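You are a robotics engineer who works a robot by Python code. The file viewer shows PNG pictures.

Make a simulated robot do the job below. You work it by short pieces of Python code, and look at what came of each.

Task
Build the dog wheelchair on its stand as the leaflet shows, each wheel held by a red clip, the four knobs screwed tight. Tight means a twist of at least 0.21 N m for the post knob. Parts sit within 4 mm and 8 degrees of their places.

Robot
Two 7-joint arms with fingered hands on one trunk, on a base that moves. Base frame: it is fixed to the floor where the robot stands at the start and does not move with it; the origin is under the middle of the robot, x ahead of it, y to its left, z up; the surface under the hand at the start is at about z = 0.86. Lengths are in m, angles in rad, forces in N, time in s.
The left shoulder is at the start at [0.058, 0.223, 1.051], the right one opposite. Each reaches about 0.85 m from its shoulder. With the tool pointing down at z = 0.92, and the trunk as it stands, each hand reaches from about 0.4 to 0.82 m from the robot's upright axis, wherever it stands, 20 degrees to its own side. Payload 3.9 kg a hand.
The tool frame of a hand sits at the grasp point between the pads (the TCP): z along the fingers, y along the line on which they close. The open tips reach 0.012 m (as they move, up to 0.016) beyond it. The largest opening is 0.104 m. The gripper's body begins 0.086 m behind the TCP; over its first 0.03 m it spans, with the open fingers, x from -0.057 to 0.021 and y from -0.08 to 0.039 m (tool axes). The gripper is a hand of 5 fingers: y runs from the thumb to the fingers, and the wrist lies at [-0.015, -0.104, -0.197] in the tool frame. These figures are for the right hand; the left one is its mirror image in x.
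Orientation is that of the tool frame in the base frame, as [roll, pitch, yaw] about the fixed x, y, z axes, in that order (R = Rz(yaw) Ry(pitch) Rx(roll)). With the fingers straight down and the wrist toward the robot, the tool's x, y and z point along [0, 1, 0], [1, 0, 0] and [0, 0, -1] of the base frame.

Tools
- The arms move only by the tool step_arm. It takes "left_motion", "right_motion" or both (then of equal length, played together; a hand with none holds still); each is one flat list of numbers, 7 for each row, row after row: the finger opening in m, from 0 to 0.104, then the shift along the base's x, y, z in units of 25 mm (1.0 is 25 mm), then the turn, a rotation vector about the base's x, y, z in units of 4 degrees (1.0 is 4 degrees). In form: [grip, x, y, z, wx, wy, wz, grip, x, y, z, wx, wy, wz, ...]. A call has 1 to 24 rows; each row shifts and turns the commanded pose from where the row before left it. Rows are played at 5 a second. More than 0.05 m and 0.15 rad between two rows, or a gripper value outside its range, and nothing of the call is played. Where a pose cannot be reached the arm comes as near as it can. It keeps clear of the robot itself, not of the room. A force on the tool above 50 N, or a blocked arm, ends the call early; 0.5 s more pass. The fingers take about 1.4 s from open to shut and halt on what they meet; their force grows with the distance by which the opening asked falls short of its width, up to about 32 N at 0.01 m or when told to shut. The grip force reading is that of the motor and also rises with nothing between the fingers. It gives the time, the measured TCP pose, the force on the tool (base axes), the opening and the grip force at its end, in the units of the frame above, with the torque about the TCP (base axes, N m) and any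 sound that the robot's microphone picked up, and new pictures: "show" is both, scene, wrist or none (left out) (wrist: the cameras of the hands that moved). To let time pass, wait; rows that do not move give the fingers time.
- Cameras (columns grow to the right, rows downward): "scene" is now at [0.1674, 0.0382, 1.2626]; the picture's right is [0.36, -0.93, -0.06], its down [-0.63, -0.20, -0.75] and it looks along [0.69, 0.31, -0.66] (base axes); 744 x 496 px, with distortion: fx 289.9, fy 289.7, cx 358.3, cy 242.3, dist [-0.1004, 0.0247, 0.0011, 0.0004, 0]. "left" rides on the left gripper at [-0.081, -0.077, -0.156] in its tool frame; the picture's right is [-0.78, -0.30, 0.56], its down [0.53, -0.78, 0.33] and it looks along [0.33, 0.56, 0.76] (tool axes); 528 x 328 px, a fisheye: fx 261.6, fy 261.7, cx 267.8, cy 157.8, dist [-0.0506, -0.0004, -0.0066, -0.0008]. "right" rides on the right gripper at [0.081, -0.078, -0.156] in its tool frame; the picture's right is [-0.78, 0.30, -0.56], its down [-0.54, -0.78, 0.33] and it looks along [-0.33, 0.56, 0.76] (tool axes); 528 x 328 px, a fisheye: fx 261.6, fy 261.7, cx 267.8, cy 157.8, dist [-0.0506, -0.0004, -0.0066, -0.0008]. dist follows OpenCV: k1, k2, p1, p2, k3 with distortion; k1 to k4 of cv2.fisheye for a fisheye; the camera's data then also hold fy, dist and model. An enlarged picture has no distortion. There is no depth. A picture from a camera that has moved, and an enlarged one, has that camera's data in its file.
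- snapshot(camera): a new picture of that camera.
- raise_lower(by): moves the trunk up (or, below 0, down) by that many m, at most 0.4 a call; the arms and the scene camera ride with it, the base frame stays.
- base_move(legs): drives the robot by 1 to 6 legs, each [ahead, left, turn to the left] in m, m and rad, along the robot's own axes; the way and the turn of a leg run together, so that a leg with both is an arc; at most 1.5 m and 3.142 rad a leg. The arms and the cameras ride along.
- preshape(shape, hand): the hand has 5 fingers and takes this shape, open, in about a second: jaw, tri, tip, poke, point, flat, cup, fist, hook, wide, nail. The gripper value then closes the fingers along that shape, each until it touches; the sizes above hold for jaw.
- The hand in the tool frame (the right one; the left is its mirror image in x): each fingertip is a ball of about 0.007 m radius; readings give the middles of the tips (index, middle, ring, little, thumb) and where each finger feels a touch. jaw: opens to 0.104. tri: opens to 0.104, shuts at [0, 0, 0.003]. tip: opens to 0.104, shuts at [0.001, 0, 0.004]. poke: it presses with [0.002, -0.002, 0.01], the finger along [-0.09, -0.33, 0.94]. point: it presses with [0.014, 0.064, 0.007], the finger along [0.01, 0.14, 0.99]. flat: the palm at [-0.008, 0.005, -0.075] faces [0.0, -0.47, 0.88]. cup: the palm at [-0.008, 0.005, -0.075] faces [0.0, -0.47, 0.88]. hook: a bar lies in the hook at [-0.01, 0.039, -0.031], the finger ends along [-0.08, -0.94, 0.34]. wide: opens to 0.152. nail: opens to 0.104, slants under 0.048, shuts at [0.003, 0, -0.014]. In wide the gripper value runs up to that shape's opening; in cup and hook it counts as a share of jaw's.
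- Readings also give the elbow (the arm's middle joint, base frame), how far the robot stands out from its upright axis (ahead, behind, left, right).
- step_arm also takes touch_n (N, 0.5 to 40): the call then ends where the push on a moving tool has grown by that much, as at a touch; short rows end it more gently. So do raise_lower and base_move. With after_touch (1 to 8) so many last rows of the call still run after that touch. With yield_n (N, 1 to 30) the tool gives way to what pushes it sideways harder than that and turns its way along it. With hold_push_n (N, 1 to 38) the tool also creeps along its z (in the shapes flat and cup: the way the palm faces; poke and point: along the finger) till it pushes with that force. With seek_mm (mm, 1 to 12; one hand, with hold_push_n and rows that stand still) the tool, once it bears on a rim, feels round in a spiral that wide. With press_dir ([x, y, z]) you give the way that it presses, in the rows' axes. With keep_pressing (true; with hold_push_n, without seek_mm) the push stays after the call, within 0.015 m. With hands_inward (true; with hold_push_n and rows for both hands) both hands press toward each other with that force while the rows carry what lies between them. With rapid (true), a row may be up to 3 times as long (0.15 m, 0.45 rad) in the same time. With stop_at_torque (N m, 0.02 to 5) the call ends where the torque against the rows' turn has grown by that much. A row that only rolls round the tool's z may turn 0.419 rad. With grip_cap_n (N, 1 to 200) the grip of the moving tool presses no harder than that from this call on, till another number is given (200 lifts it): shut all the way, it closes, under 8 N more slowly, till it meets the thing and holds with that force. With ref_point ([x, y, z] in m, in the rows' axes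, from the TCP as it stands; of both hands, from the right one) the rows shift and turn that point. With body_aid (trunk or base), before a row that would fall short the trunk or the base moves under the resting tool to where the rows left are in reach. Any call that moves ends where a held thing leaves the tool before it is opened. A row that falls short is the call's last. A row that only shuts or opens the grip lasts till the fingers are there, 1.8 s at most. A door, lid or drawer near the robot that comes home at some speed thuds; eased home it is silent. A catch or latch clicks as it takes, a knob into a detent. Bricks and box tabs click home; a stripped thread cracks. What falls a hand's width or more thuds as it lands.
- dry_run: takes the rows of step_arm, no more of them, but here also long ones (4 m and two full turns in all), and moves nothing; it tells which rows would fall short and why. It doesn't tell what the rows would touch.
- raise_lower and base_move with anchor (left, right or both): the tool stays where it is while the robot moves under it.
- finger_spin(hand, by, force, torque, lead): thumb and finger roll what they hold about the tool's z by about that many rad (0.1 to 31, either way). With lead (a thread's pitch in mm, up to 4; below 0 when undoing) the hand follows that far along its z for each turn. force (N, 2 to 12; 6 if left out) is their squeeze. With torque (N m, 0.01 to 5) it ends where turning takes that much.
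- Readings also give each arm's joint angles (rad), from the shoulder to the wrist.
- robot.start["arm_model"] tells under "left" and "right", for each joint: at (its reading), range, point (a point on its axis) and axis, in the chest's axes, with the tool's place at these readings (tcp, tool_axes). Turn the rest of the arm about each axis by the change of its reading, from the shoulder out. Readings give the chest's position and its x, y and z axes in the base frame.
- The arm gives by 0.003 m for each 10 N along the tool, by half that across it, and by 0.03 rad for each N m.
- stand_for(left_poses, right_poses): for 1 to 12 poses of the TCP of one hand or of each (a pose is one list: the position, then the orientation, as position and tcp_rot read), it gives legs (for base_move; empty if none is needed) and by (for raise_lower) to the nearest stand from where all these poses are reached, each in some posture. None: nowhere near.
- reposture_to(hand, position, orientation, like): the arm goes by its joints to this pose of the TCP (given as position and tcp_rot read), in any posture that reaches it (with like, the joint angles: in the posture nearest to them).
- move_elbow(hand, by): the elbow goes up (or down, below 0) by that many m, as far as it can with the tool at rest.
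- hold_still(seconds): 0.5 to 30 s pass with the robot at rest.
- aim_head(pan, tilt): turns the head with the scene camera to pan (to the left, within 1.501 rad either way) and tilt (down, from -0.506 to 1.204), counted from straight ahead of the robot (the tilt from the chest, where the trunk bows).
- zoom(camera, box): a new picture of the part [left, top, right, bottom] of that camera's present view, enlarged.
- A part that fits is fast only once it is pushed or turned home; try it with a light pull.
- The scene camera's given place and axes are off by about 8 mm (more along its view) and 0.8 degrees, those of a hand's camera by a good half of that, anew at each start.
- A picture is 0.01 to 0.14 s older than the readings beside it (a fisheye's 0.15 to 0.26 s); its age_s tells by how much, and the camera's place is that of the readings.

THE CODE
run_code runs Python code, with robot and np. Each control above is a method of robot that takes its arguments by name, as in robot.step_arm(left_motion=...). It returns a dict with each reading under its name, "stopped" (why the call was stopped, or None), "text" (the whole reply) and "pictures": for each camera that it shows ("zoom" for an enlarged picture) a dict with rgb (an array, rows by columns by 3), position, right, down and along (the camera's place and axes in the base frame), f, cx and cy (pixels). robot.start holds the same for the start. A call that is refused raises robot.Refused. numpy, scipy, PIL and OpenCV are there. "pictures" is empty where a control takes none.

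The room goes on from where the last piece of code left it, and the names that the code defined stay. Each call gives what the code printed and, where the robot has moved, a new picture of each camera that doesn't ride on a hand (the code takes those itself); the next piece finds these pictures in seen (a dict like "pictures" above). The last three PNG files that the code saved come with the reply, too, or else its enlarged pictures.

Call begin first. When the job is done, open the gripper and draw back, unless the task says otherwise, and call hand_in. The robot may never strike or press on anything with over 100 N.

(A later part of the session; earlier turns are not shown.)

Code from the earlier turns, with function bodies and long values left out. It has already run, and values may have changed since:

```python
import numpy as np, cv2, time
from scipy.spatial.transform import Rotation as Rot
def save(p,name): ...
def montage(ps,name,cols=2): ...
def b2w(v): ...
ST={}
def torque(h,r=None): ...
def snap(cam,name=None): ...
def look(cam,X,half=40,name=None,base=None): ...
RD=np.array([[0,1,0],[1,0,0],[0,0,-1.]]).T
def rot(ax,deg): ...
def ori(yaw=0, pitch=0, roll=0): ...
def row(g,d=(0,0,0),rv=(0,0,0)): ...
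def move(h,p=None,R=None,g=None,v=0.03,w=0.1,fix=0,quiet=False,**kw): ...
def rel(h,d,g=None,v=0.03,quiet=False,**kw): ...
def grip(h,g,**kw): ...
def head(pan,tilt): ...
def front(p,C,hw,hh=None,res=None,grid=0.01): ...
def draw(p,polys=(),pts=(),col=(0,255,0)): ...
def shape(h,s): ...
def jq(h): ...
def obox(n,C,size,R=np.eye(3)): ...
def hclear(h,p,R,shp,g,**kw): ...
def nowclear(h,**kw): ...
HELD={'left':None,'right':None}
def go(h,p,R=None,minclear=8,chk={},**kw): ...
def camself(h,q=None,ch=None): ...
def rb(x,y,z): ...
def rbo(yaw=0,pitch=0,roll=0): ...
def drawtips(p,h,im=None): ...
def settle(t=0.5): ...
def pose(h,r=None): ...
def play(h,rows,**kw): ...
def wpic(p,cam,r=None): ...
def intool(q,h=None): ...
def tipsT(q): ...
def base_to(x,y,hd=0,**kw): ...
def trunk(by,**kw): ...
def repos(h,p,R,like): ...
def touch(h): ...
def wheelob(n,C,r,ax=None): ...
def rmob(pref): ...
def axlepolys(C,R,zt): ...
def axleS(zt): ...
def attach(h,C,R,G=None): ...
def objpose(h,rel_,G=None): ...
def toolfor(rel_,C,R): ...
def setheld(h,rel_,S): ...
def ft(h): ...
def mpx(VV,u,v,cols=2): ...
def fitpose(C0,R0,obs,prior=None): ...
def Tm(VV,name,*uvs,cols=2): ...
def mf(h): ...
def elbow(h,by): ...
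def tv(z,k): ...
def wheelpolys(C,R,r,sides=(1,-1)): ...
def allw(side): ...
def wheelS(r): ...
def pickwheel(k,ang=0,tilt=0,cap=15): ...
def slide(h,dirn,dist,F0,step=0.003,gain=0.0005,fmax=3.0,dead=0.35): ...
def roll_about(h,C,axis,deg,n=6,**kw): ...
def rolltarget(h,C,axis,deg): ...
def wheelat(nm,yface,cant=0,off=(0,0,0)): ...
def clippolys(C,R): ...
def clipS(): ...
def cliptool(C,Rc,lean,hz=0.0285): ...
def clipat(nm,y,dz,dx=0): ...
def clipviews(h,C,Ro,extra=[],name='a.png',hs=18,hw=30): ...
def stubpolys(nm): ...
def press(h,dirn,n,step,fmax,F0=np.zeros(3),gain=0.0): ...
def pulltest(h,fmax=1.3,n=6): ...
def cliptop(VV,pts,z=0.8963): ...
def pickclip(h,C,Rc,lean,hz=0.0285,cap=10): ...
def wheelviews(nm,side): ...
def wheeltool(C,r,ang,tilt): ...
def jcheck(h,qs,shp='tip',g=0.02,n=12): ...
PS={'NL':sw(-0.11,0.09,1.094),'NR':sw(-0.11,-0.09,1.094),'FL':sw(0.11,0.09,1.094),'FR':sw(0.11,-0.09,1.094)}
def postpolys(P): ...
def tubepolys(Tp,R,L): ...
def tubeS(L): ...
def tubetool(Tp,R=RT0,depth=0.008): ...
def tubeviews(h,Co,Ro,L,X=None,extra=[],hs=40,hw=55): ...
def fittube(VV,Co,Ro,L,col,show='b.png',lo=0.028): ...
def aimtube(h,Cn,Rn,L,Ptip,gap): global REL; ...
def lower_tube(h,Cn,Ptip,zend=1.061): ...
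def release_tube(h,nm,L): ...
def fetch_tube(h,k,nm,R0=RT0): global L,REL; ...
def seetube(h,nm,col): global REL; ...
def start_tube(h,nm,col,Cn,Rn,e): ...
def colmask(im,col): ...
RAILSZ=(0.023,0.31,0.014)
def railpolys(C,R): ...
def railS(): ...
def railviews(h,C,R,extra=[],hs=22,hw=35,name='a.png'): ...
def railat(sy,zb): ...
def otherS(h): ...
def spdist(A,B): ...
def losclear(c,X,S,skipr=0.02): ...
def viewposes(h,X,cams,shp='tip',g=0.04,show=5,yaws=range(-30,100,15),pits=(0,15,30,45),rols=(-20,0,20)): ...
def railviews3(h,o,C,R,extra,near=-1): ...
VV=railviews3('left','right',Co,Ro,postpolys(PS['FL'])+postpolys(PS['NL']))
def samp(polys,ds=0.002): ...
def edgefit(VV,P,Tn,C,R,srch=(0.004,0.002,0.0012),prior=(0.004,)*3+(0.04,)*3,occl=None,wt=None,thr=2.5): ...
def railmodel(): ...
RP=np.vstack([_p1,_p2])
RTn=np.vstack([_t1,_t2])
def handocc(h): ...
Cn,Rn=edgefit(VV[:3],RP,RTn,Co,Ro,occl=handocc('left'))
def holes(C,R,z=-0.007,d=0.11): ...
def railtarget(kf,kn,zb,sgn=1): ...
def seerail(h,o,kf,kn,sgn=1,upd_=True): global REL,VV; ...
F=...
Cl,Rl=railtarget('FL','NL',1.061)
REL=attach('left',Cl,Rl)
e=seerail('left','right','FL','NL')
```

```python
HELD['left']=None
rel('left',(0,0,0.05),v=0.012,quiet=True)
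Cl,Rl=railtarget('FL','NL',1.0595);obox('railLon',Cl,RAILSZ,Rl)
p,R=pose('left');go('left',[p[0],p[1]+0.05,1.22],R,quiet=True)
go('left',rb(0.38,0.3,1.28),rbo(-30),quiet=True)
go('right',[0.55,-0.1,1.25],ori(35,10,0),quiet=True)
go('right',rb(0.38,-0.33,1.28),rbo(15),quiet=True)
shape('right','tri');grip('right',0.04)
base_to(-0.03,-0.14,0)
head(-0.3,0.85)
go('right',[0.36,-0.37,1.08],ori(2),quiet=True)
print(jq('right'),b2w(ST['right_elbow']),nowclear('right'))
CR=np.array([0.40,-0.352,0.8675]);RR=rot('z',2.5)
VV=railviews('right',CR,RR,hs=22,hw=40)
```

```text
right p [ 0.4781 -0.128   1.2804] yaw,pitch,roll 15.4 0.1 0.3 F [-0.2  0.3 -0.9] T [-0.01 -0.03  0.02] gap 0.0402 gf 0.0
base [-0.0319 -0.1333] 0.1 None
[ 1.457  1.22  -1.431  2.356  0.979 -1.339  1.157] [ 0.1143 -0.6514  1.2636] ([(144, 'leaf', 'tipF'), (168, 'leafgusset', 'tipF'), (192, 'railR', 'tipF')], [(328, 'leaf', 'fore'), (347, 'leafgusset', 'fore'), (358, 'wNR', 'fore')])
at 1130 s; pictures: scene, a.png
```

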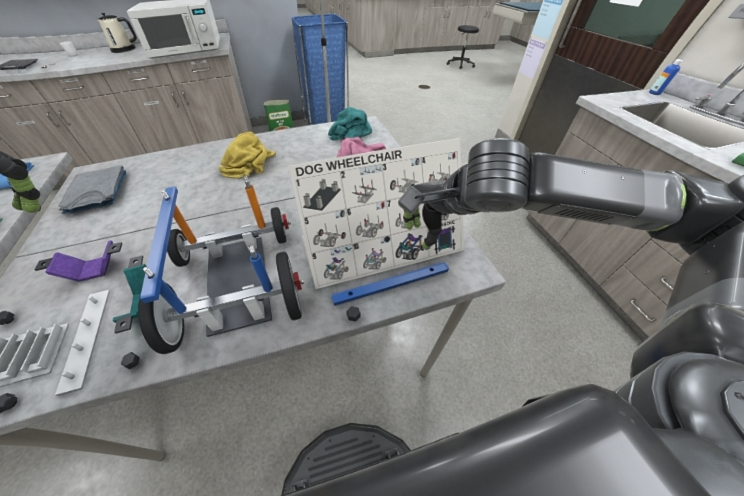

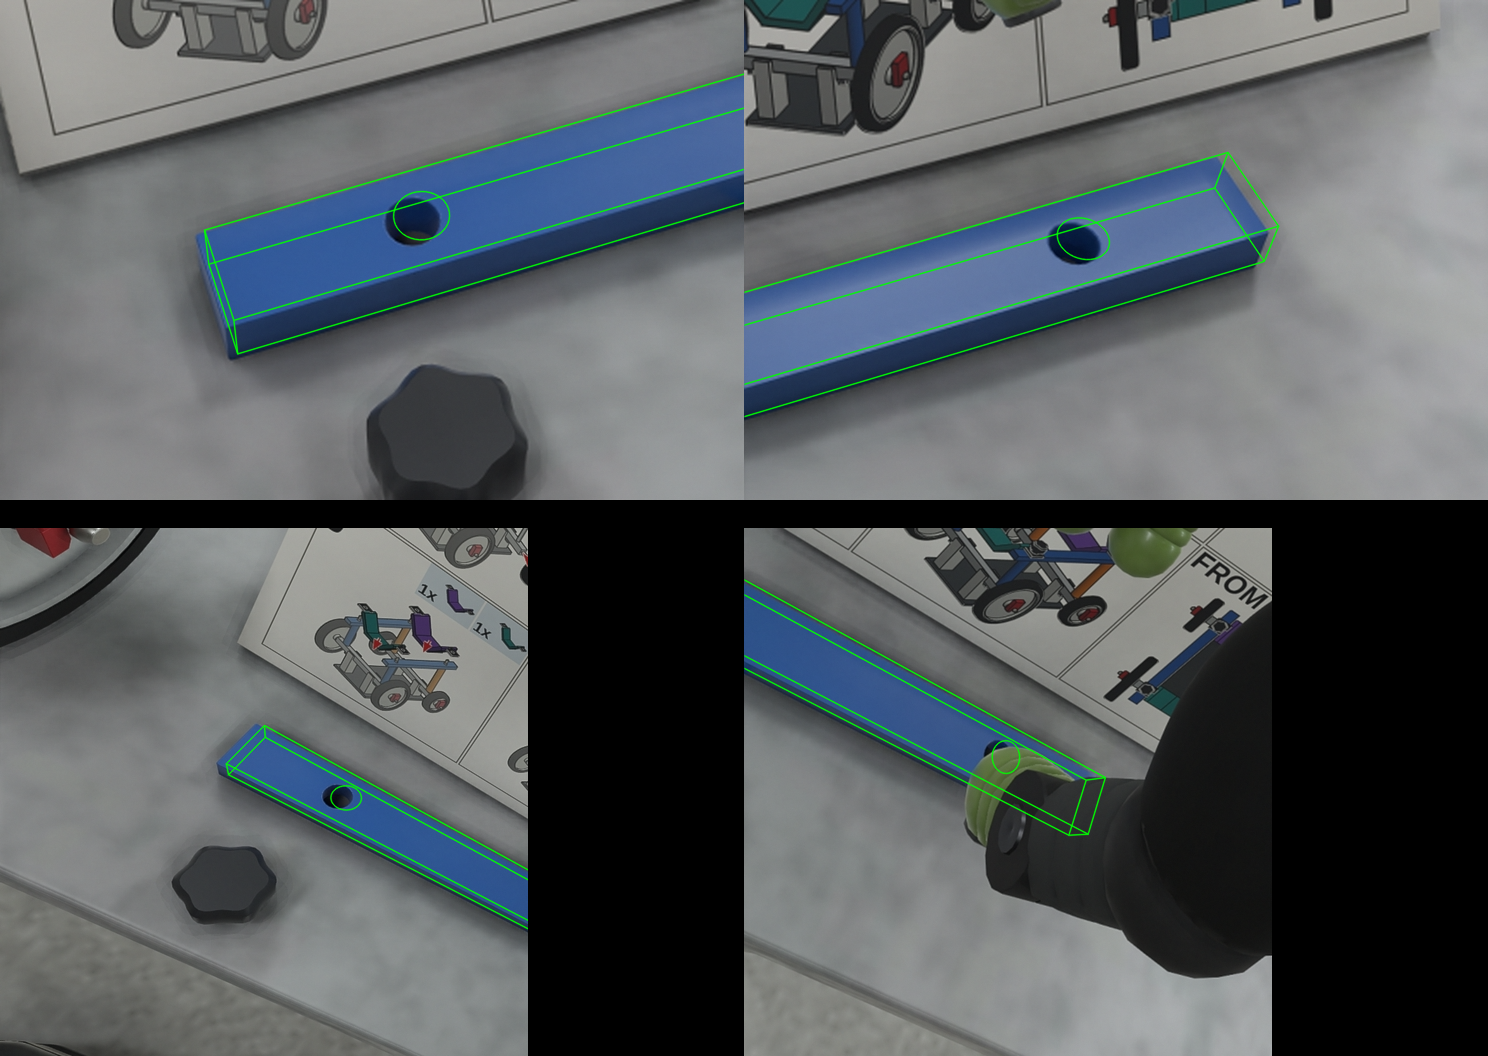

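```python
Cn,Rn=edgefit(VV[:3],RP,RTn,CR+[-0.0005,0.002,0],RR,occl=handocc('right'),prior=(0.004,0.004,0.0005,0.002,0.002,0.04))
CR=np.r_[Cn[:2],0.8675];RR=rot('z',Rot.from_matrix(Rn).as_euler('xyz',degrees=True)[2]);print(CR,Rot.from_matrix(Rn).as_euler('xyz',degrees=True));obox('railR',CR,RAILSZ,RR)
Rg=RR@RD;Pg=np.r_[CR[:2],0.8735]
print(hclear('right',Pg,Rg,'tri',0.04,skip=('railR',),k=4))
go('right',Pg+[0,0,0.1],Rg,quiet=True)
go('right',Pg+[0,0,0.02],Rg,v=0.015,chk=dict(skip=('railR',)),minclear=5)
move('right',Pg,Rg,v=0.004,touch_n=3)
settle();S=snap('scene');B=snap('right')
VV=[look('scene',CR,25,base=S),look('right',CR,50,base=B)]
montage(VV+[drawtips(dict(v,rgb=draw(v,railpolys(CR,RR))),'right') for v in VV],'a.png');ft('right');print(mf('right'))
```

```text
edgefit dC [-0.8  0.6  1. ] drot [ 0.64 -1.14  0.39] n [126, 131, 139] res 0.05
[ 0.3987 -0.3494  0.8675] [ 0.5825 -1.1736  2.8867]
[(2, 'table', 'tipF'), (7, 'leaf', 'tipF'), (7, 'leafbase', 'tipF'), (93, 'knobD', 'thumb')]
right p [ 0.3984 -0.3494  0.8929] yaw,pitch,roll 3.2 -0.2 -0.1 F [0.  1.1 0.8] T [-0.01  0.    0.02] gap 0.0402 gf 0.0
right p [ 0.3984 -0.3492  0.8738] yaw,pitch,roll 2.5 0.4 0.1 F [ 0.4 -0.  -0.5] T [ 0.02 -0.04  0.01] gap 0.0402 gf 0.0
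t 1135.3 I [ 8.9 26.3  3.9] M [-8.6 26.8  4.4] T [  0.3 -28.5   2.6] gf 0.1 F [-0.3 -0.  -0.9]
[-0.24 -0.04 -0.02]
at 1135 s; pictures: scene, a.png
```

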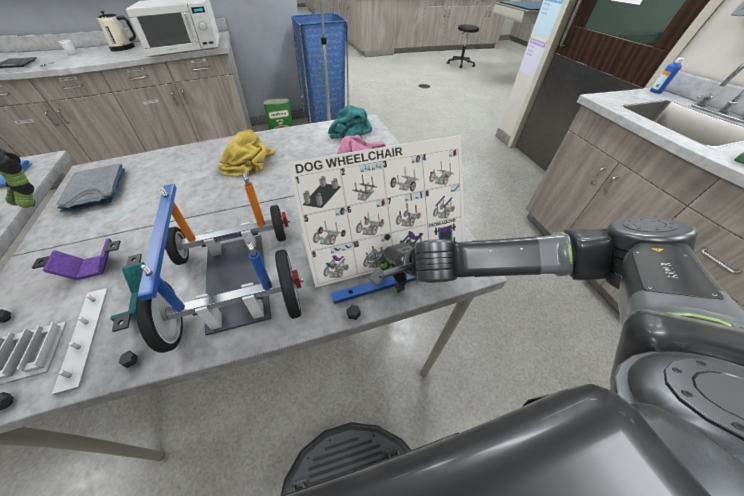

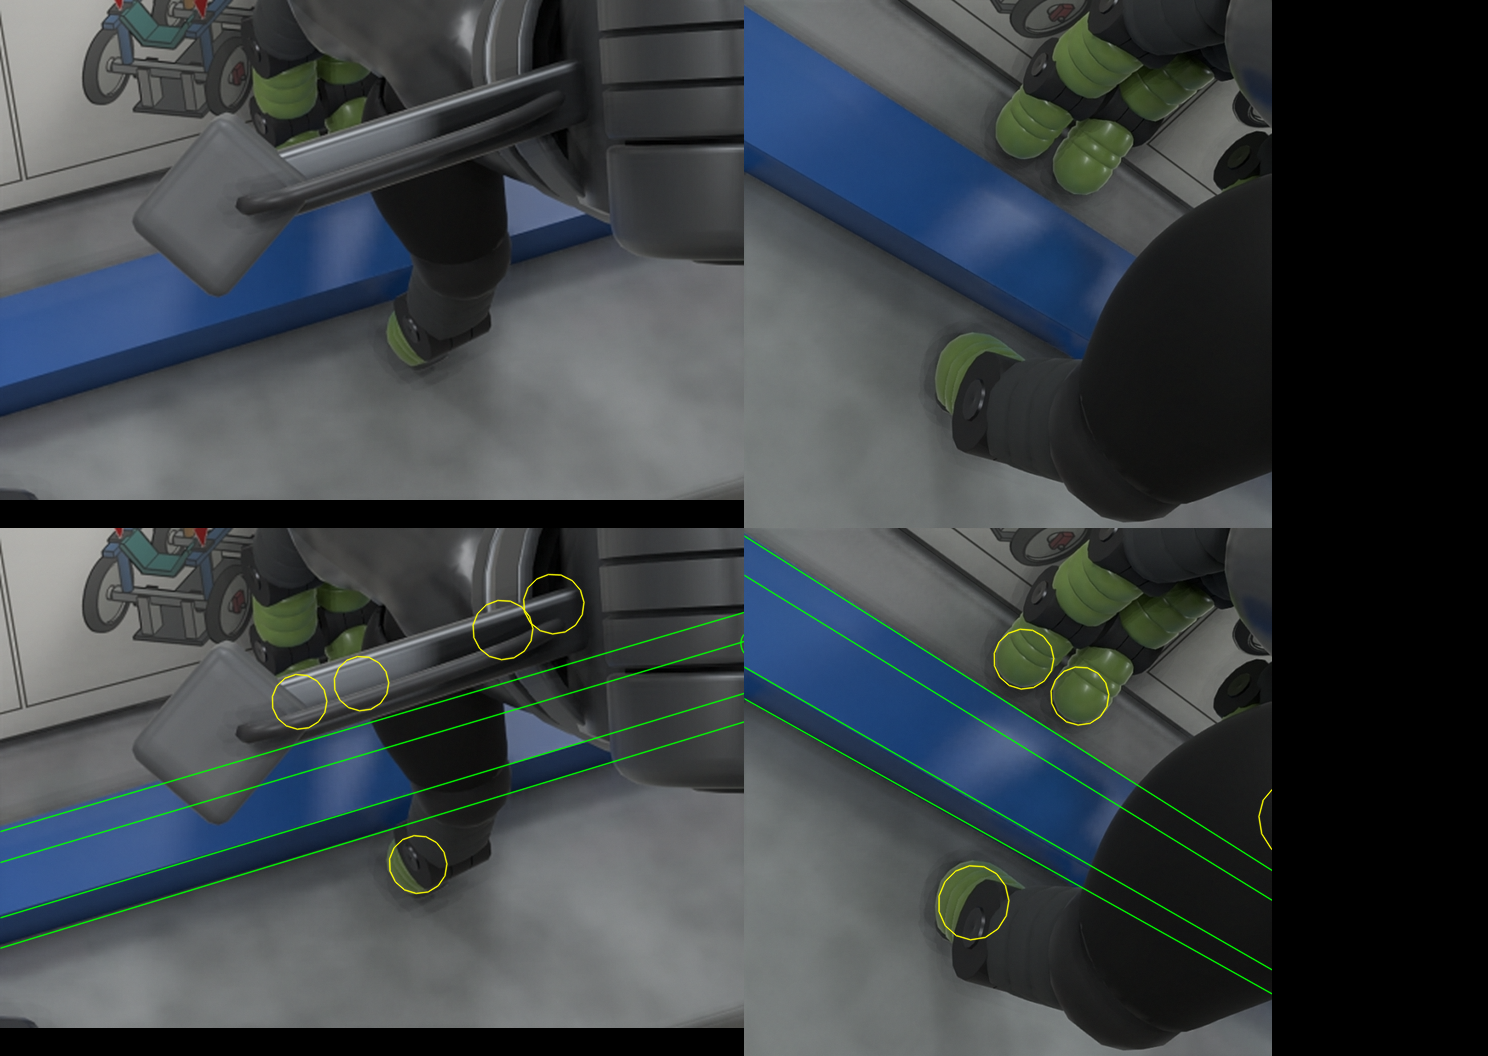

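```python
grip('right',0.028,grip_cap_n=13);grip('right',0.0,grip_cap_n=13);ft('right');touch('right')
REL=attach('right',CR,RR);setheld('right',REL,railS());rmob('railR')
rel('right',(0,0,0.02),v=0.004)
Co,Ro=objpose('right',REL);VV=railviews('right',Co,Ro);print(mf('right'));ft('right')
```

```text
right p [ 0.3982 -0.3491  0.8741] yaw,pitch,roll 2.5 0.4 0.1 F [ 0.   0.4 -0.6] T [ 0.02  0.   -0.01] gap 0.0264 gf 0.1
right p [ 0.3982 -0.3491  0.8741] yaw,pitch,roll 2.5 0.4 0.1 F [-0.9  0.2  0.2] T [ 0.   -0.03 -0.04] gap 0.0171 gf 12.8
t 1138.1 I [ 8.9 15.6  3.7] M [-8.8 15.9  4.3] T [  0.4 -18.2   2.8] gf 12.8 F [-0.9  0.2  0.2]
right touch ['right_touch: [[0.009, 0.0117, 0.0042], [-0.0085, 0.0114, 0.0047], -, -, [-0.0006, -0.0125, 0.0027]]'] tips [[0.0089, 0.0156, 0.0037], [-0.0088, 0.0159, 0.0043], [0.0004, -0.0182, 0.0028]]
right p [ 0.3983 -0.3492  0.8943] yaw,pitch,roll 2.5 0.5 0.1 F [-0.4  0.3 -1.6] T [-0.02 -0.01  0.01] gap 0.0171 gf 13.3
[-0.15 -0.02 -1.61]
t 1139.9 I [ 8.9 15.6  3.7] M [-8.8 15.9  4.3] T [  0.4 -18.2   2.8] gf 13.2 F [-1.3  0.3 -2. ]
at 1140 s; pictures: scene, a.png
```

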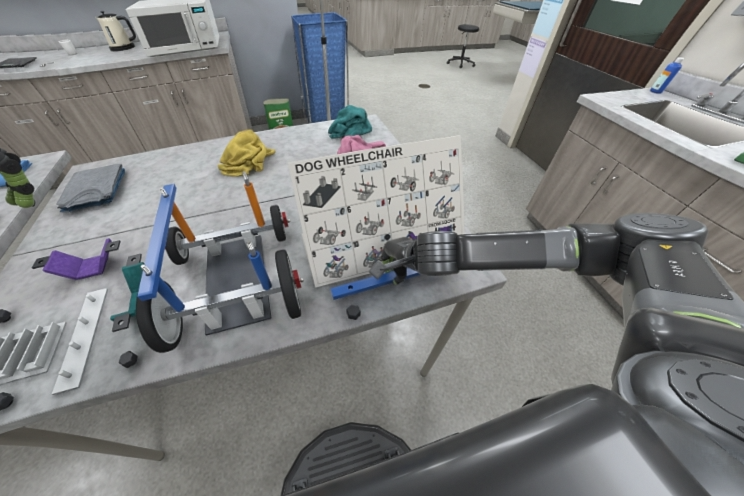

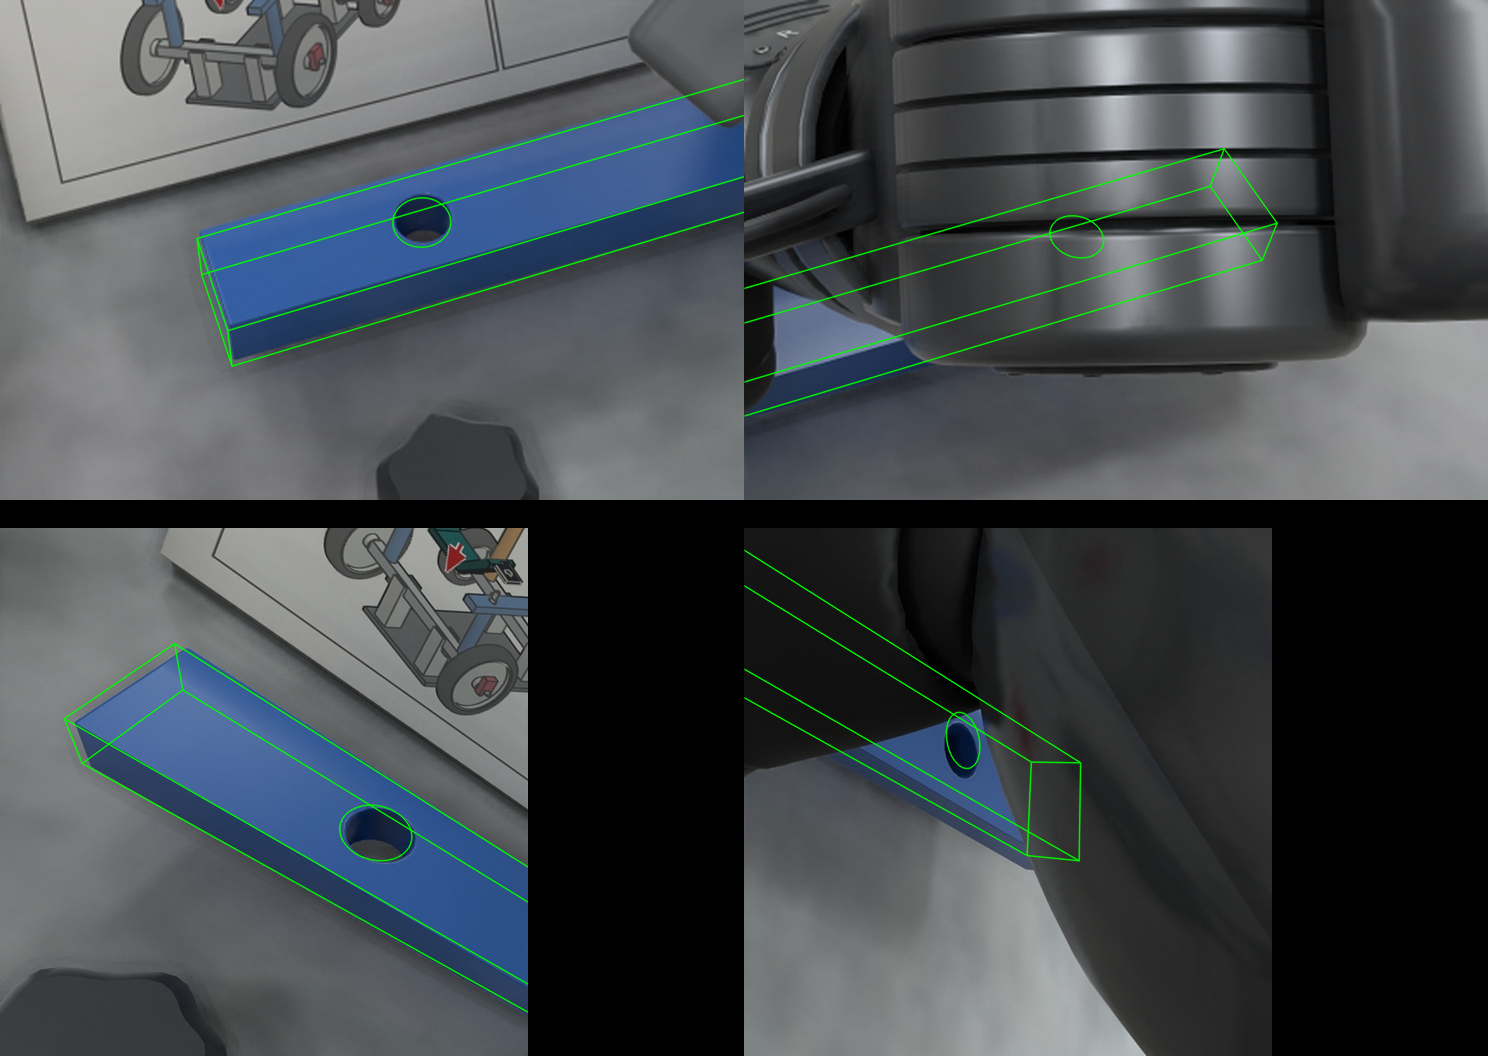

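```python
p,R=pose('right');go('right',[p[0],p[1],1.18],R,minclear=5,quiet=True)
base_to(0.1,-0.14,0)
go('right',[0.52,-0.2,1.18],ori(45),w=0.07,quiet=True)
go('right',*toolfor(REL,*railtarget('FR','NR',1.16,-1)),w=0.07,v=0.02,quiet=True)
go('right',*toolfor(REL,*railtarget('FR','NR',1.112,-1)),v=0.01)
print(jq('right'),camself('right'),nowclear('right'))
head(0.1,0.85)
go('left',[0.694,0.059,1.202],ori(-60,30,-20));print(jq('left'),camself('left'),nowclear('left'),spdist(otherS('left'),otherS('right')))
e=seerail('right','left','FR','NR',-1)
```

```text
base [ 0.1001 -0.1405] 0.4 None
right p [ 0.5178 -0.0615  1.1258] yaw,pitch,roll 90.7 0.2 0.0 F [-0.7 -0.  -1.5] T [0.01 0.01 0.  ] gap 0.0174 gf 12.8
[ 1.47   0.309 -1.26   1.614  1.674 -1.232 -0.309] 47 ([(93, 'A2postR', 'tipF'), (93, 'leaf', 'thumb'), (94, 'A1postR', 'tipF')], [(139, 'leaf', 'elbow'), (216, 'leafgusset', 'fore'), (228, 'A2postR', 'fore')])
left p [0.6937 0.0589 1.2015] yaw,pitch,roll -59.9 30.1 -20.1 F [-0.2 -0.5 -1. ] T [ 0.01 -0.01  0.01] gap 0.0395 gf 0.0
[ 1.445  0.798 -1.176  1.11   2.346 -1.089 -0.695] 40 ([(106, 'A2postL', 'tipT'), (111, 'railLon', 'tipT'), (132, 'tubeFL', 'tipT')], [(170, 'railLon', 'upper'), (176, 'A1postL', 'upper'), (196, 'tubeNL', 'upper')]) 0.12042889116311048
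 edgefit dC [ 1.  -0.3 -0.6] drot [-0.2   0.41  0.22] n [95, 102, 117] res 0.16
 far [ 1.5 -0.9 17.2] near [ 1.6 -0.8 18.4] [-0.09  0.1  -1.23]
at 1157 s; pictures: scene, b.png, a.png
```

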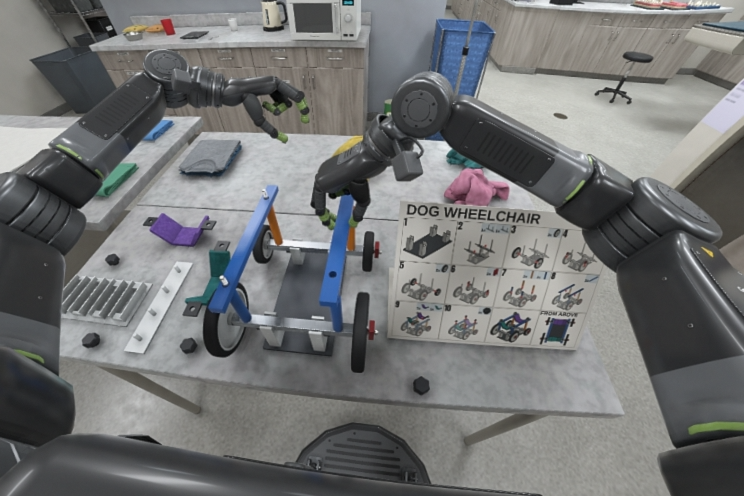

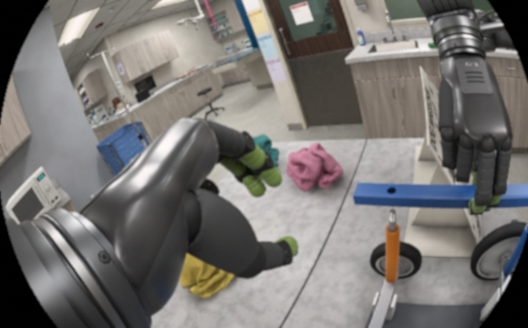

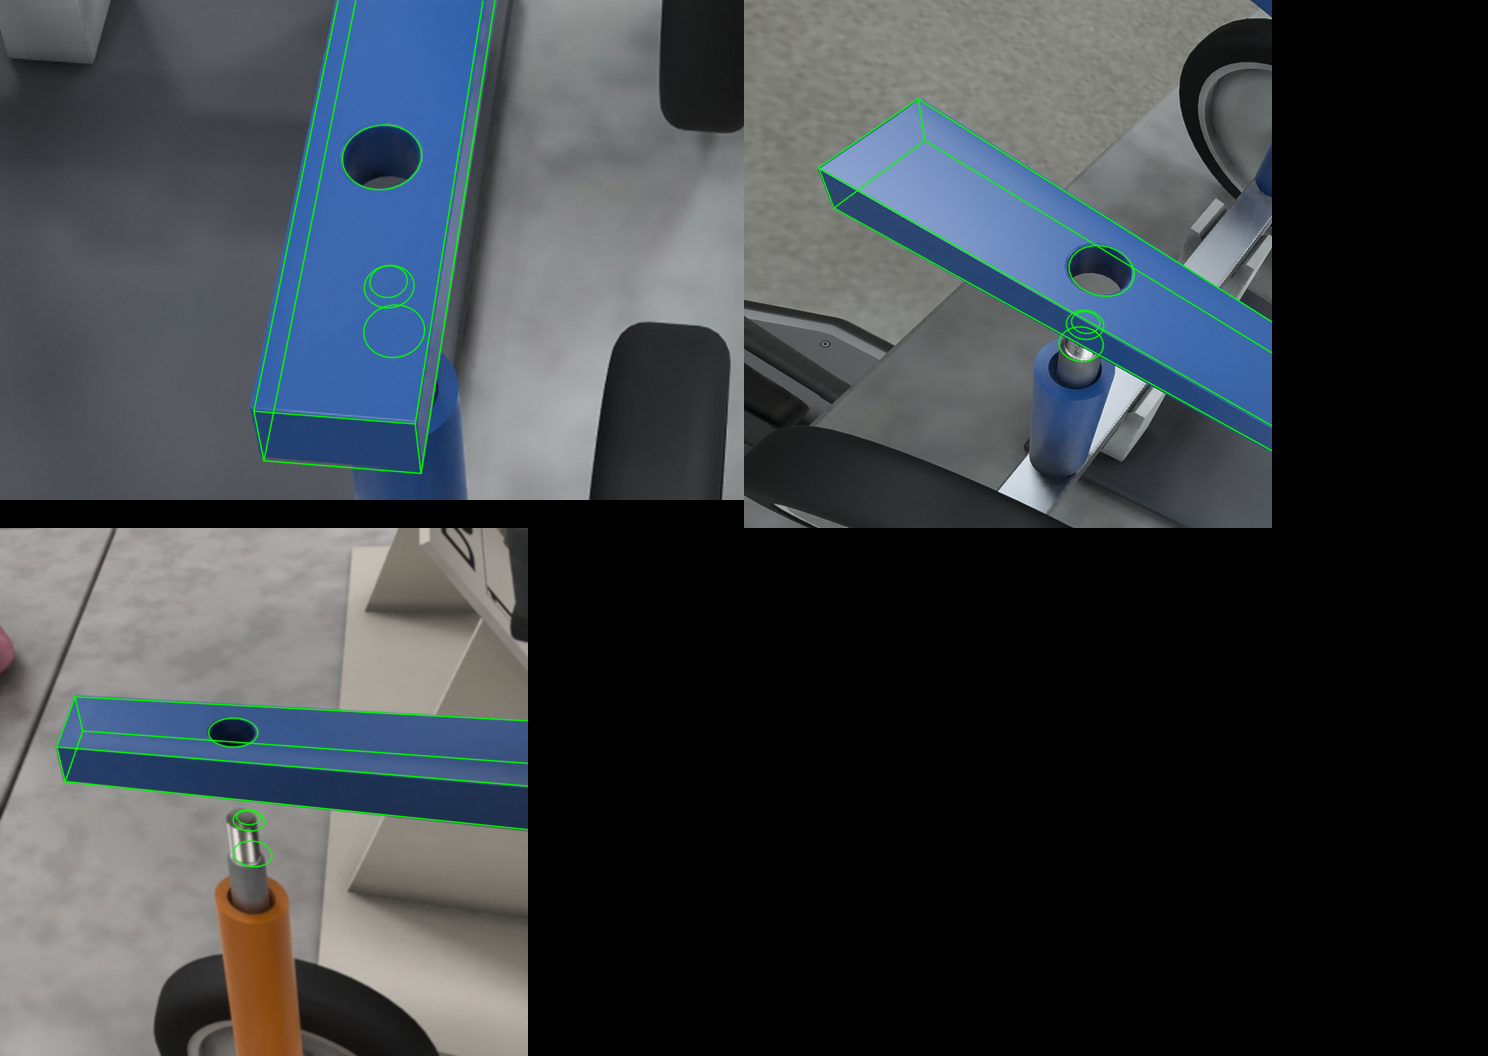

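```python
PS['FR']=PS['FR']+[0.001,0,0];PS['NR']=PS['NR']+[-0.0002,0,0]
move('right',*toolfor(REL,*railtarget('FR','NR',1.099,-1)),v=0.005,quiet=True)
e=seerail('right','left','FR','NR',-1)
if max(np.linalg.norm(x[:2]) for x in e)>0.0012:
    move('right',*toolfor(REL,*railtarget('FR','NR',1.098,-1)),v=0.005,quiet=True)
    e=seerail('right','left','FR','NR',-1)
assert max(np.linalg.norm(x[:2]) for x in e)<0.0018
for i in range(3):
    play('right',[row(0,(0,0,-0.0025))]*2+[row(0)]*3);F=mf('right');print(F,torque('right').round(2))
    if F[2]>0: break
e=seerail('right','left','FR','NR',-1)
if abs(e[0][2]-e[1][2])<0.003 and F[2]<0:
    for i in range(3):
        play('right',[row(0,(0,0,-0.002))]*2+[row(0)]*3);F=mf('right');print(F,torque('right').round(2))
        if F[2]>0: break
    e=seerail('right','left','FR','NR',-1)
```

```text
edgefit dC [-0.1  0.2 -0.3] drot [-0.01 -0.14 -0.07] n [97, 102, 115] res 0.16
 far [-0.9  0.3  4.3] near [0.3 0.2 4.9] [-0.08 -0.6  -1.14]
[ 0.09  0.17 -1.47] [-0.01 -0.05 -0.02]
[ 0.25  0.1  -1.2 ] [0.01 0.03 0.01]
[-0.33 -0.49 -1.07] [0.02 0.   0.03]
 edgefit dC [-0.5  0.1 -0.3] drot [-0.52 -0.15 -0.8 ] n [97, 102, 120] res 0.13
 far [ -1.6  -1.2 -10. ] near [-0.5  1.7 -9.9] [ 0.05 -0.04 -1.37]
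[ 0.12 -0.12 -1.62] [-0.   -0.04 -0.02]
[ 0.19 -0.08 -1.05] [-0.03  0.01  0.  ]
[ 0.44 -0.15 -1.28] [-0.01  0.03  0.01]
 edgefit dC [ 0.3  0.3 -0.2] drot [-0.49  0.47  0.91] n [90, 100, 105] res 0.14
 far [ -1.2   0.6 -23.1] near [  0.1   0.1 -21.2] [ 0.36  0.17 -1.25]
at 1166 s; pictures: scene, b.png, a.png
```

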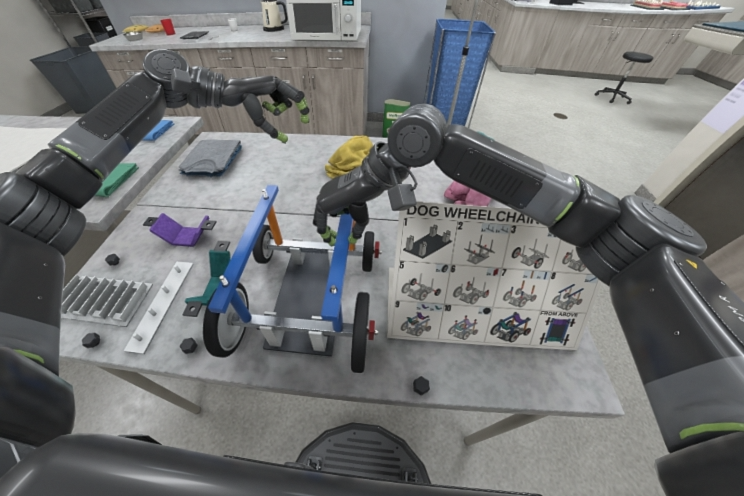

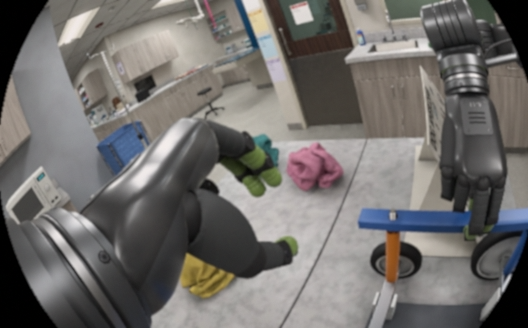

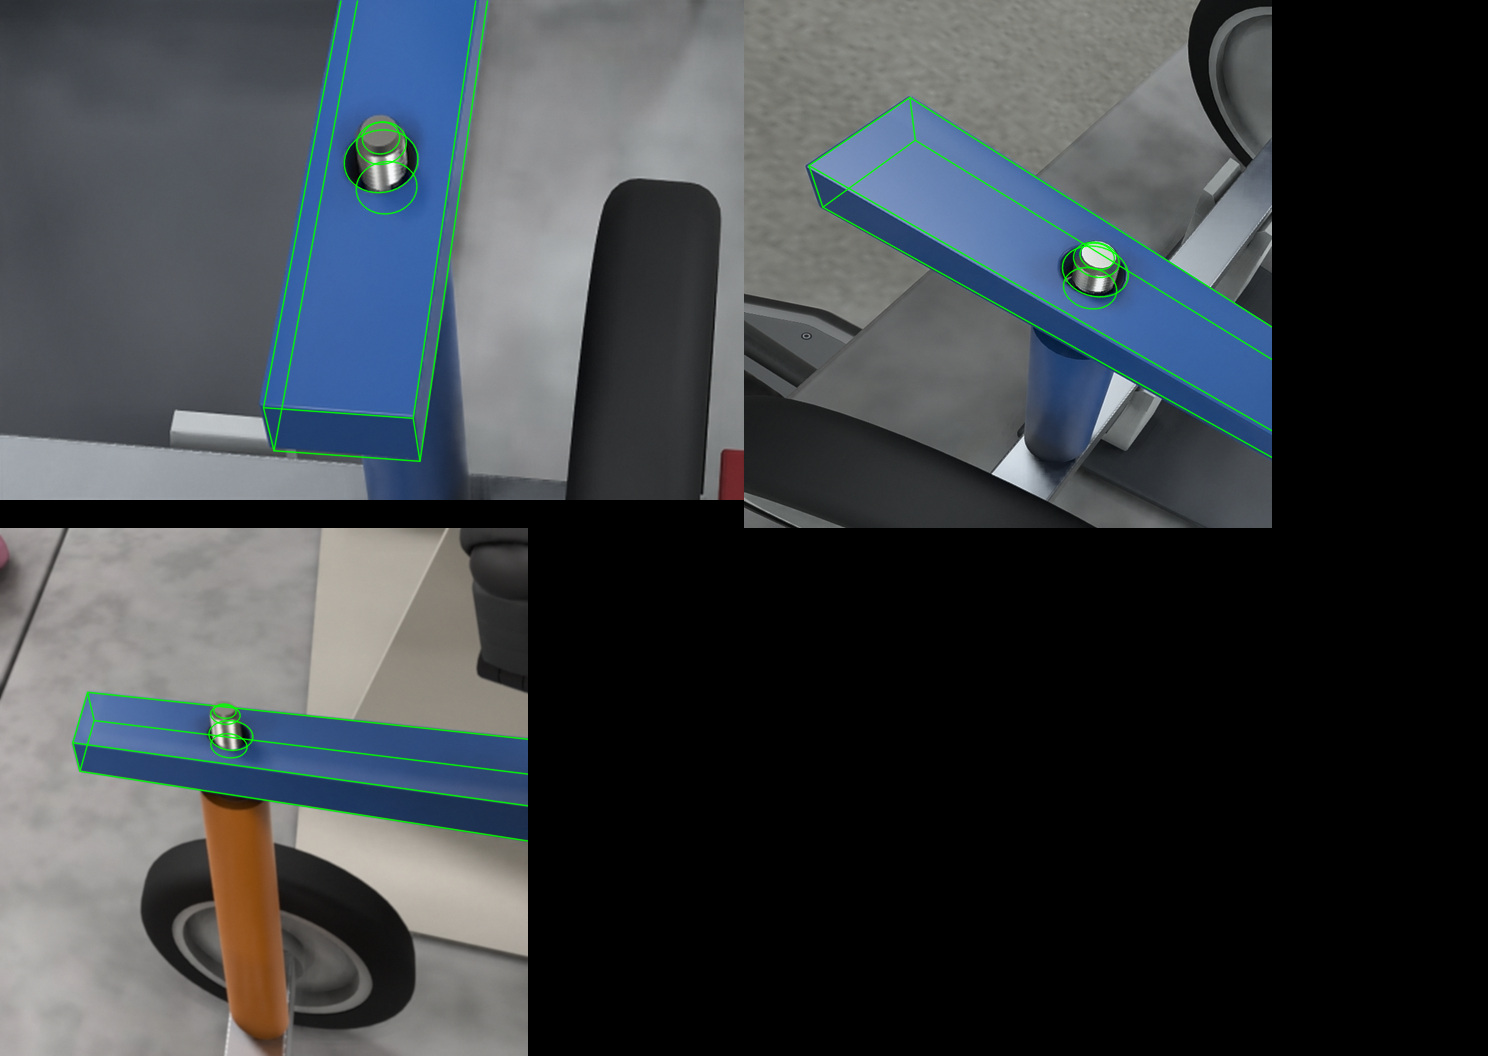

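```python
play('right',[row(0,(0.0003,0,-0.0035))]*2+[row(0)]*3);print(mf('right'))
for i in range(7):
    play('right',[row(0,(0,0,-0.0015))]+[row(0)]*3);F=mf('right');print(F,torque('right').round(2))
    if F[2]>0.6: break
grip('right',0.04)
Cr_,Rr_=railtarget('FR','NR',1.0595,-1)
REL=attach('right',Cr_,Rr_)
e=seerail('right','left','FR','NR',-1)
HELD['right']=None
rel('right',(0,0,0.05),v=0.012,quiet=True);obox('railRon',Cr_,RAILSZ,Rr_)
```

```text
[-0.21 -0.28 -1.28]
[-0.21 -0.12 -1.39] [-0.01  0.02  0.04]
[ 0.19  0.25 -1.14] [0.01 0.01 0.  ]
[ 0.55  0.07 -1.2 ] [-0.02 -0.    0.  ]
[0.07 0.2  1.41] [-0.01 -0.01  0.01]
right p [ 0.5168 -0.061   1.074 ] yaw,pitch,roll 90.7 0.2 0.0 F [-0.8  0.1 -1. ] T [0.03 0.03 0.01] gap 0.038 gf 0.1
 edgefit dC [-0.5  0.3  0.7] drot [-0.42 -0.18 -0.06] n [97, 96, 103] res 0.16
 far [ -1.1   0.1 -33.4] near [  0.1   0.3 -34.1] [0.14 0.36 0.06]
at 1175 s; pictures: scene, b.png, a.png
```

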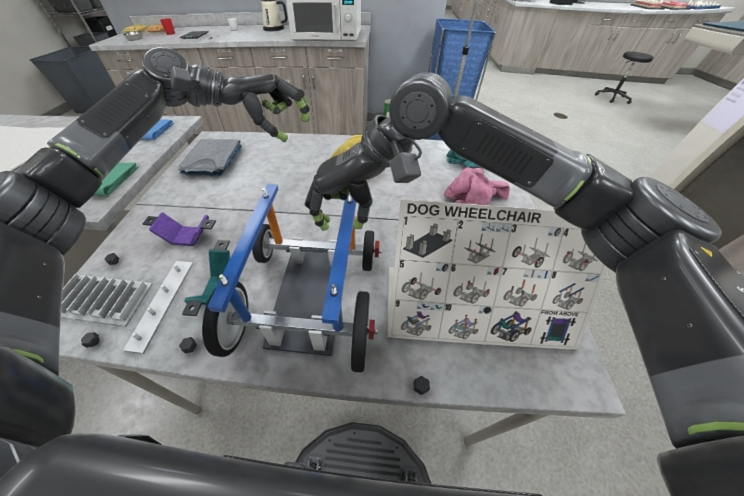

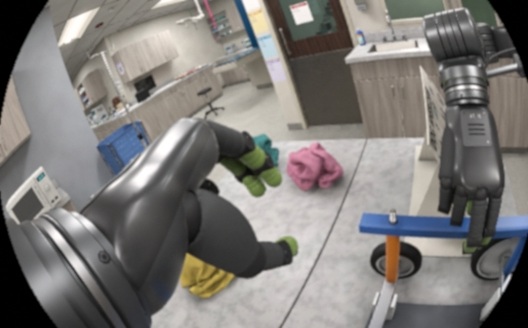

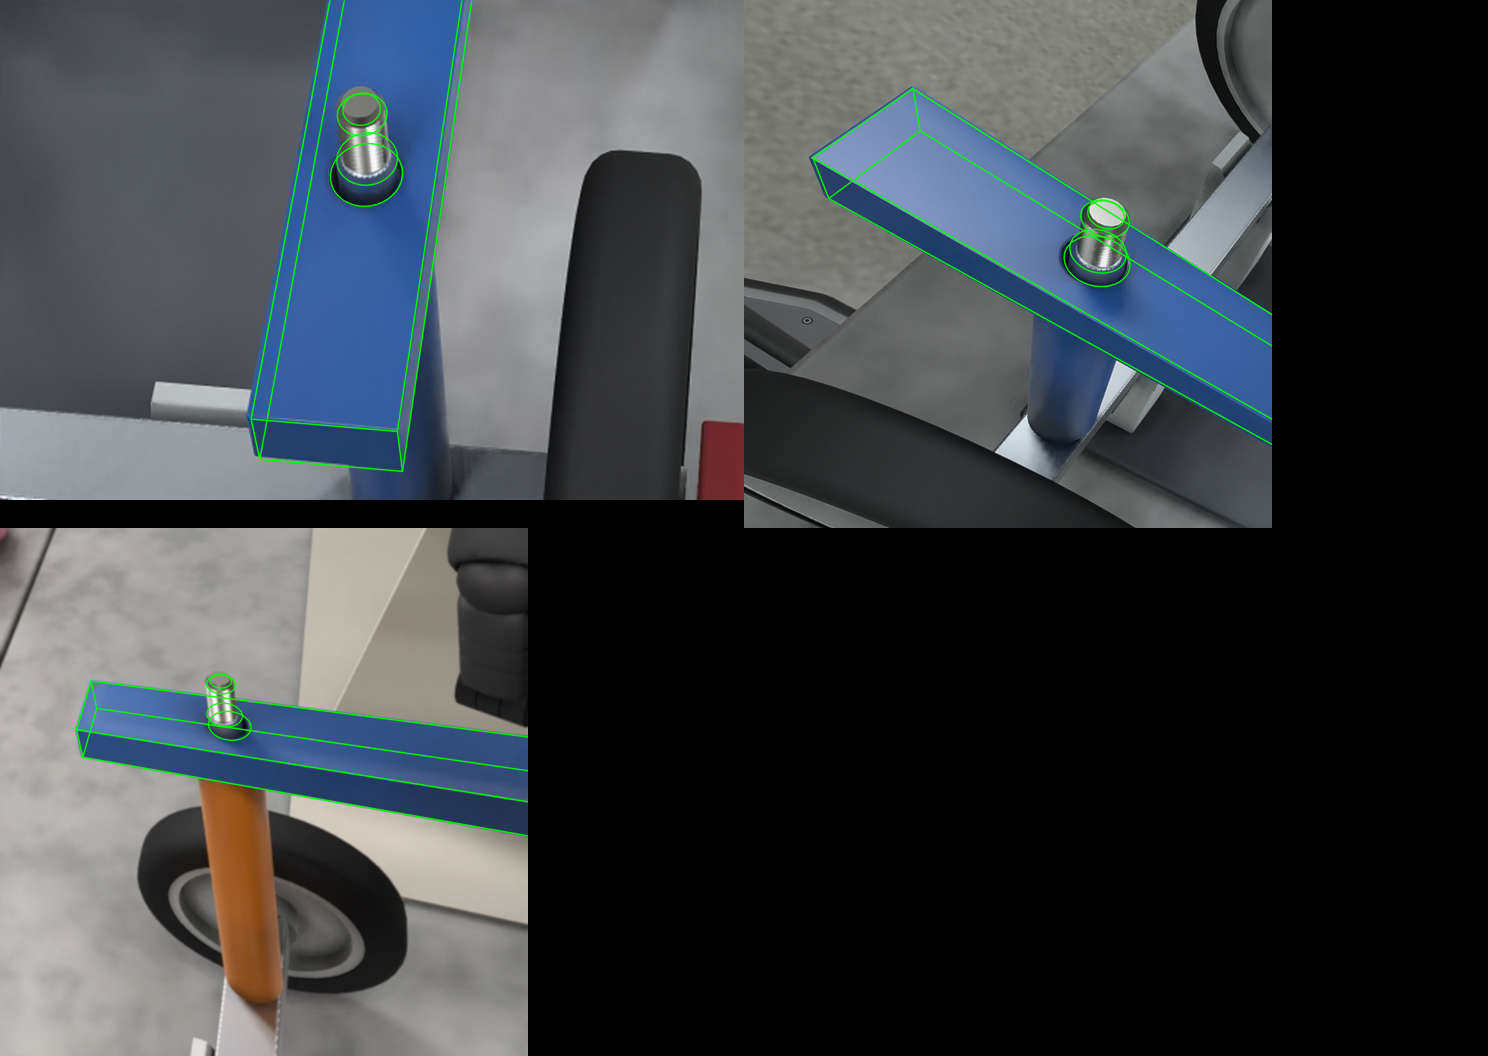

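```python
p,R=pose('right');go('right',[p[0],p[1]-0.05,1.22],R,quiet=True)
go('right',rb(0.38,-0.3,1.28),rbo(30),quiet=True)
go('left',[0.55,0.18,1.25],ori(-35,10,0),quiet=True)
go('left',rb(0.38,0.33,1.28),rbo(-15),quiet=True)
base_to(0.1,0.3,0)
head(0.1,0.85)
settle();S=snap('scene')
CPu=np.array([0.668,0.4295,0.89]);CTe=np.array([0.5123,0.2652,0.89])
ZA=[look('scene',CPu,32,base=S),look('scene',CTe,48,base=S)]
go('left',[0.62,0.52,1.05],ori(0),quiet=True)
settle();B=snap('left');save(B,'b.png')
ZB=[look('left',CPu,70,base=B),look('left',CTe,70,base=B)]
VV=ZA+ZB;montage(VV,'a.png')
```

```text
base [0.1013 0.2989] 0.5 None
at 1191 s; pictures: scene, b.png, a.png
```

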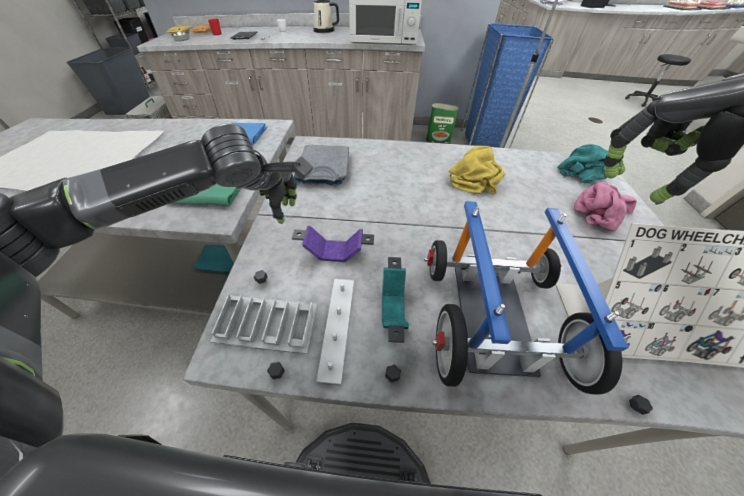

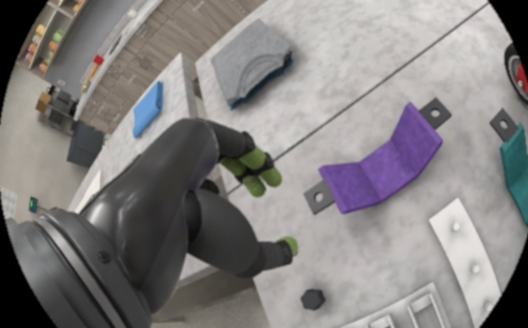

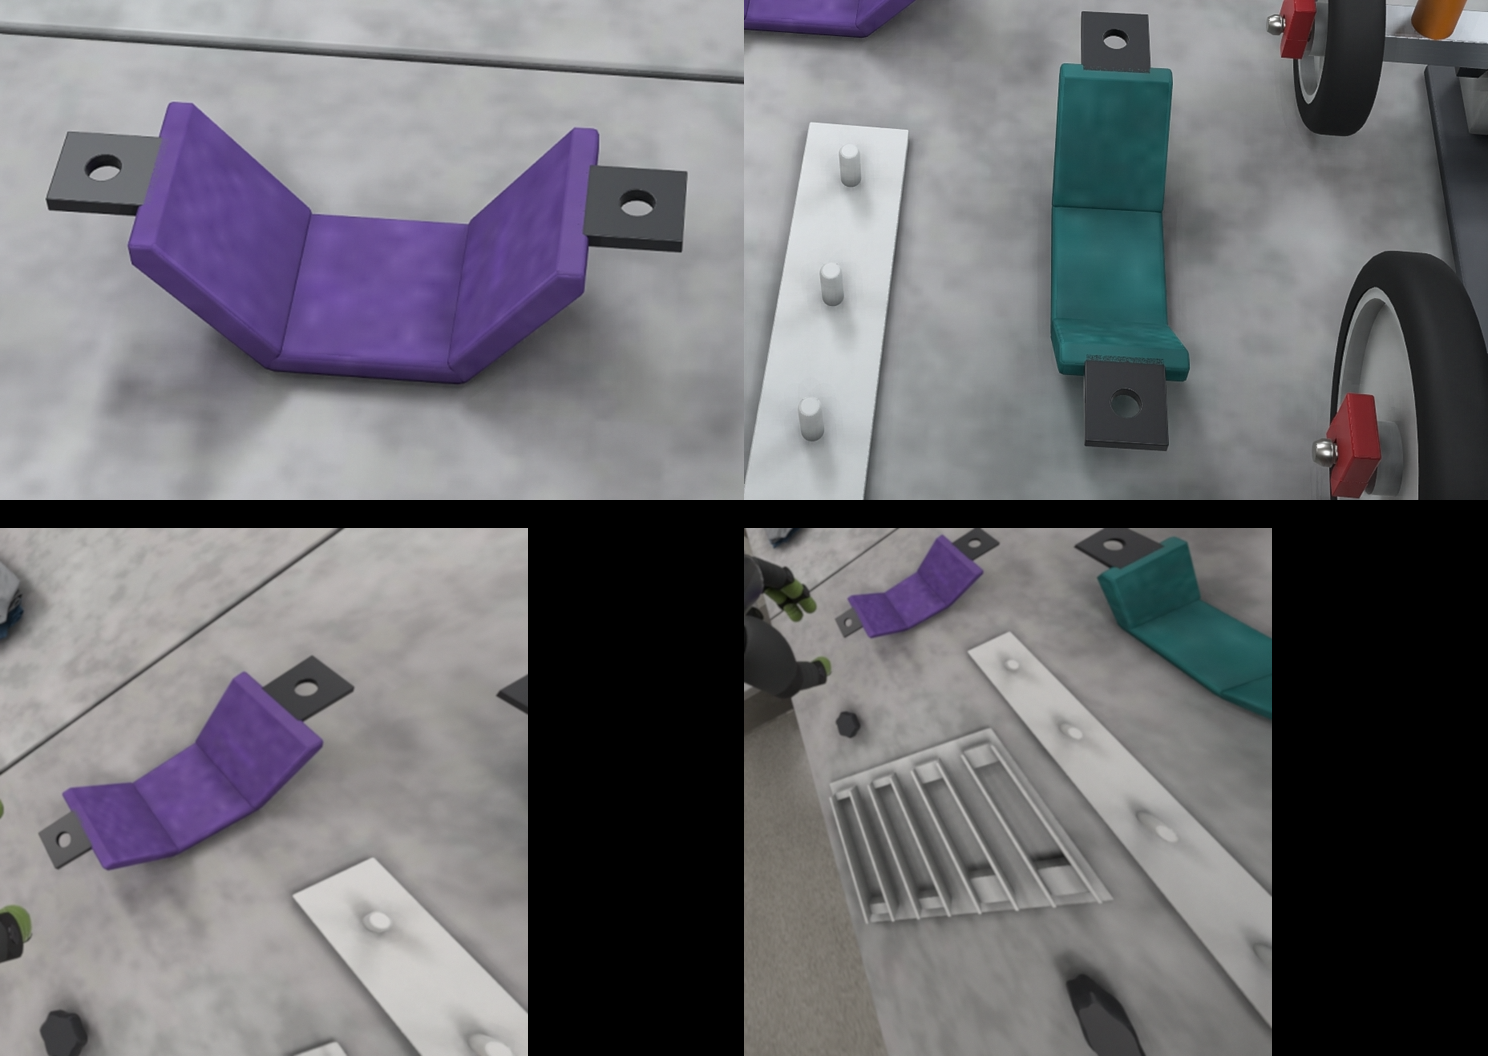

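```python
h1=Tm(VV,'holeL',(103,167),(64,840));h2=Tm(VV,'holeR',(637,203),(306,687))
for n,a,b in [('tabRfar',(687,172),(312,656)),('tabRnear',(682,243),(353,688)),('tabLfar',(67,132),(39,833)),('tabLnear',(48,199),(56,866)),('floorFarL',(312,214),(135,782)),('floorFarR',(469,225),(196,743)),('floorNearR',(450,366),(250,806)),('floorNearL',(281,355),(176,850))]: Tm(VV,n,a,b)
Z=look('scene',np.array([0.635,0.43,0.87]),14,base=snap('scene'))
montage([front(VV[0],[0.634,0.4295,0.89],0.11,0.05,res=0.00016,grid=0.01),front(Z,[0.634,0.4295,0.875],0.05,0.022,res=0.00008,grid=0.005)],'a.png',cols=1)
```

```text
holeL [0.6634 0.519  0.9267] err [0.1 0.1]
holeR [0.6699 0.3402 0.9247] err [0. 0.]
tabRfar [0.6858 0.325  0.9245] err [0.2 0.2]
tabRnear [0.6552 0.3241 0.9232] err [0.1 0.1]
tabLfar [0.6794 0.5354 0.9251] err [0.5 0.5]
tabLnear [0.6509 0.5348 0.9223] err [0.4 0.4]
floorFarL [0.6969 0.4579 0.8749] err [0.9 0.9]
floorFarR [0.6999 0.4021 0.8725] err [0.1 0.1]
floorNearR [0.6387 0.4002 0.868 ] err [0.1 0.1]
floorNearL [0.6354 0.459  0.8694] err [0.7 0.7]
at 1191 s; pictures: a.png
```

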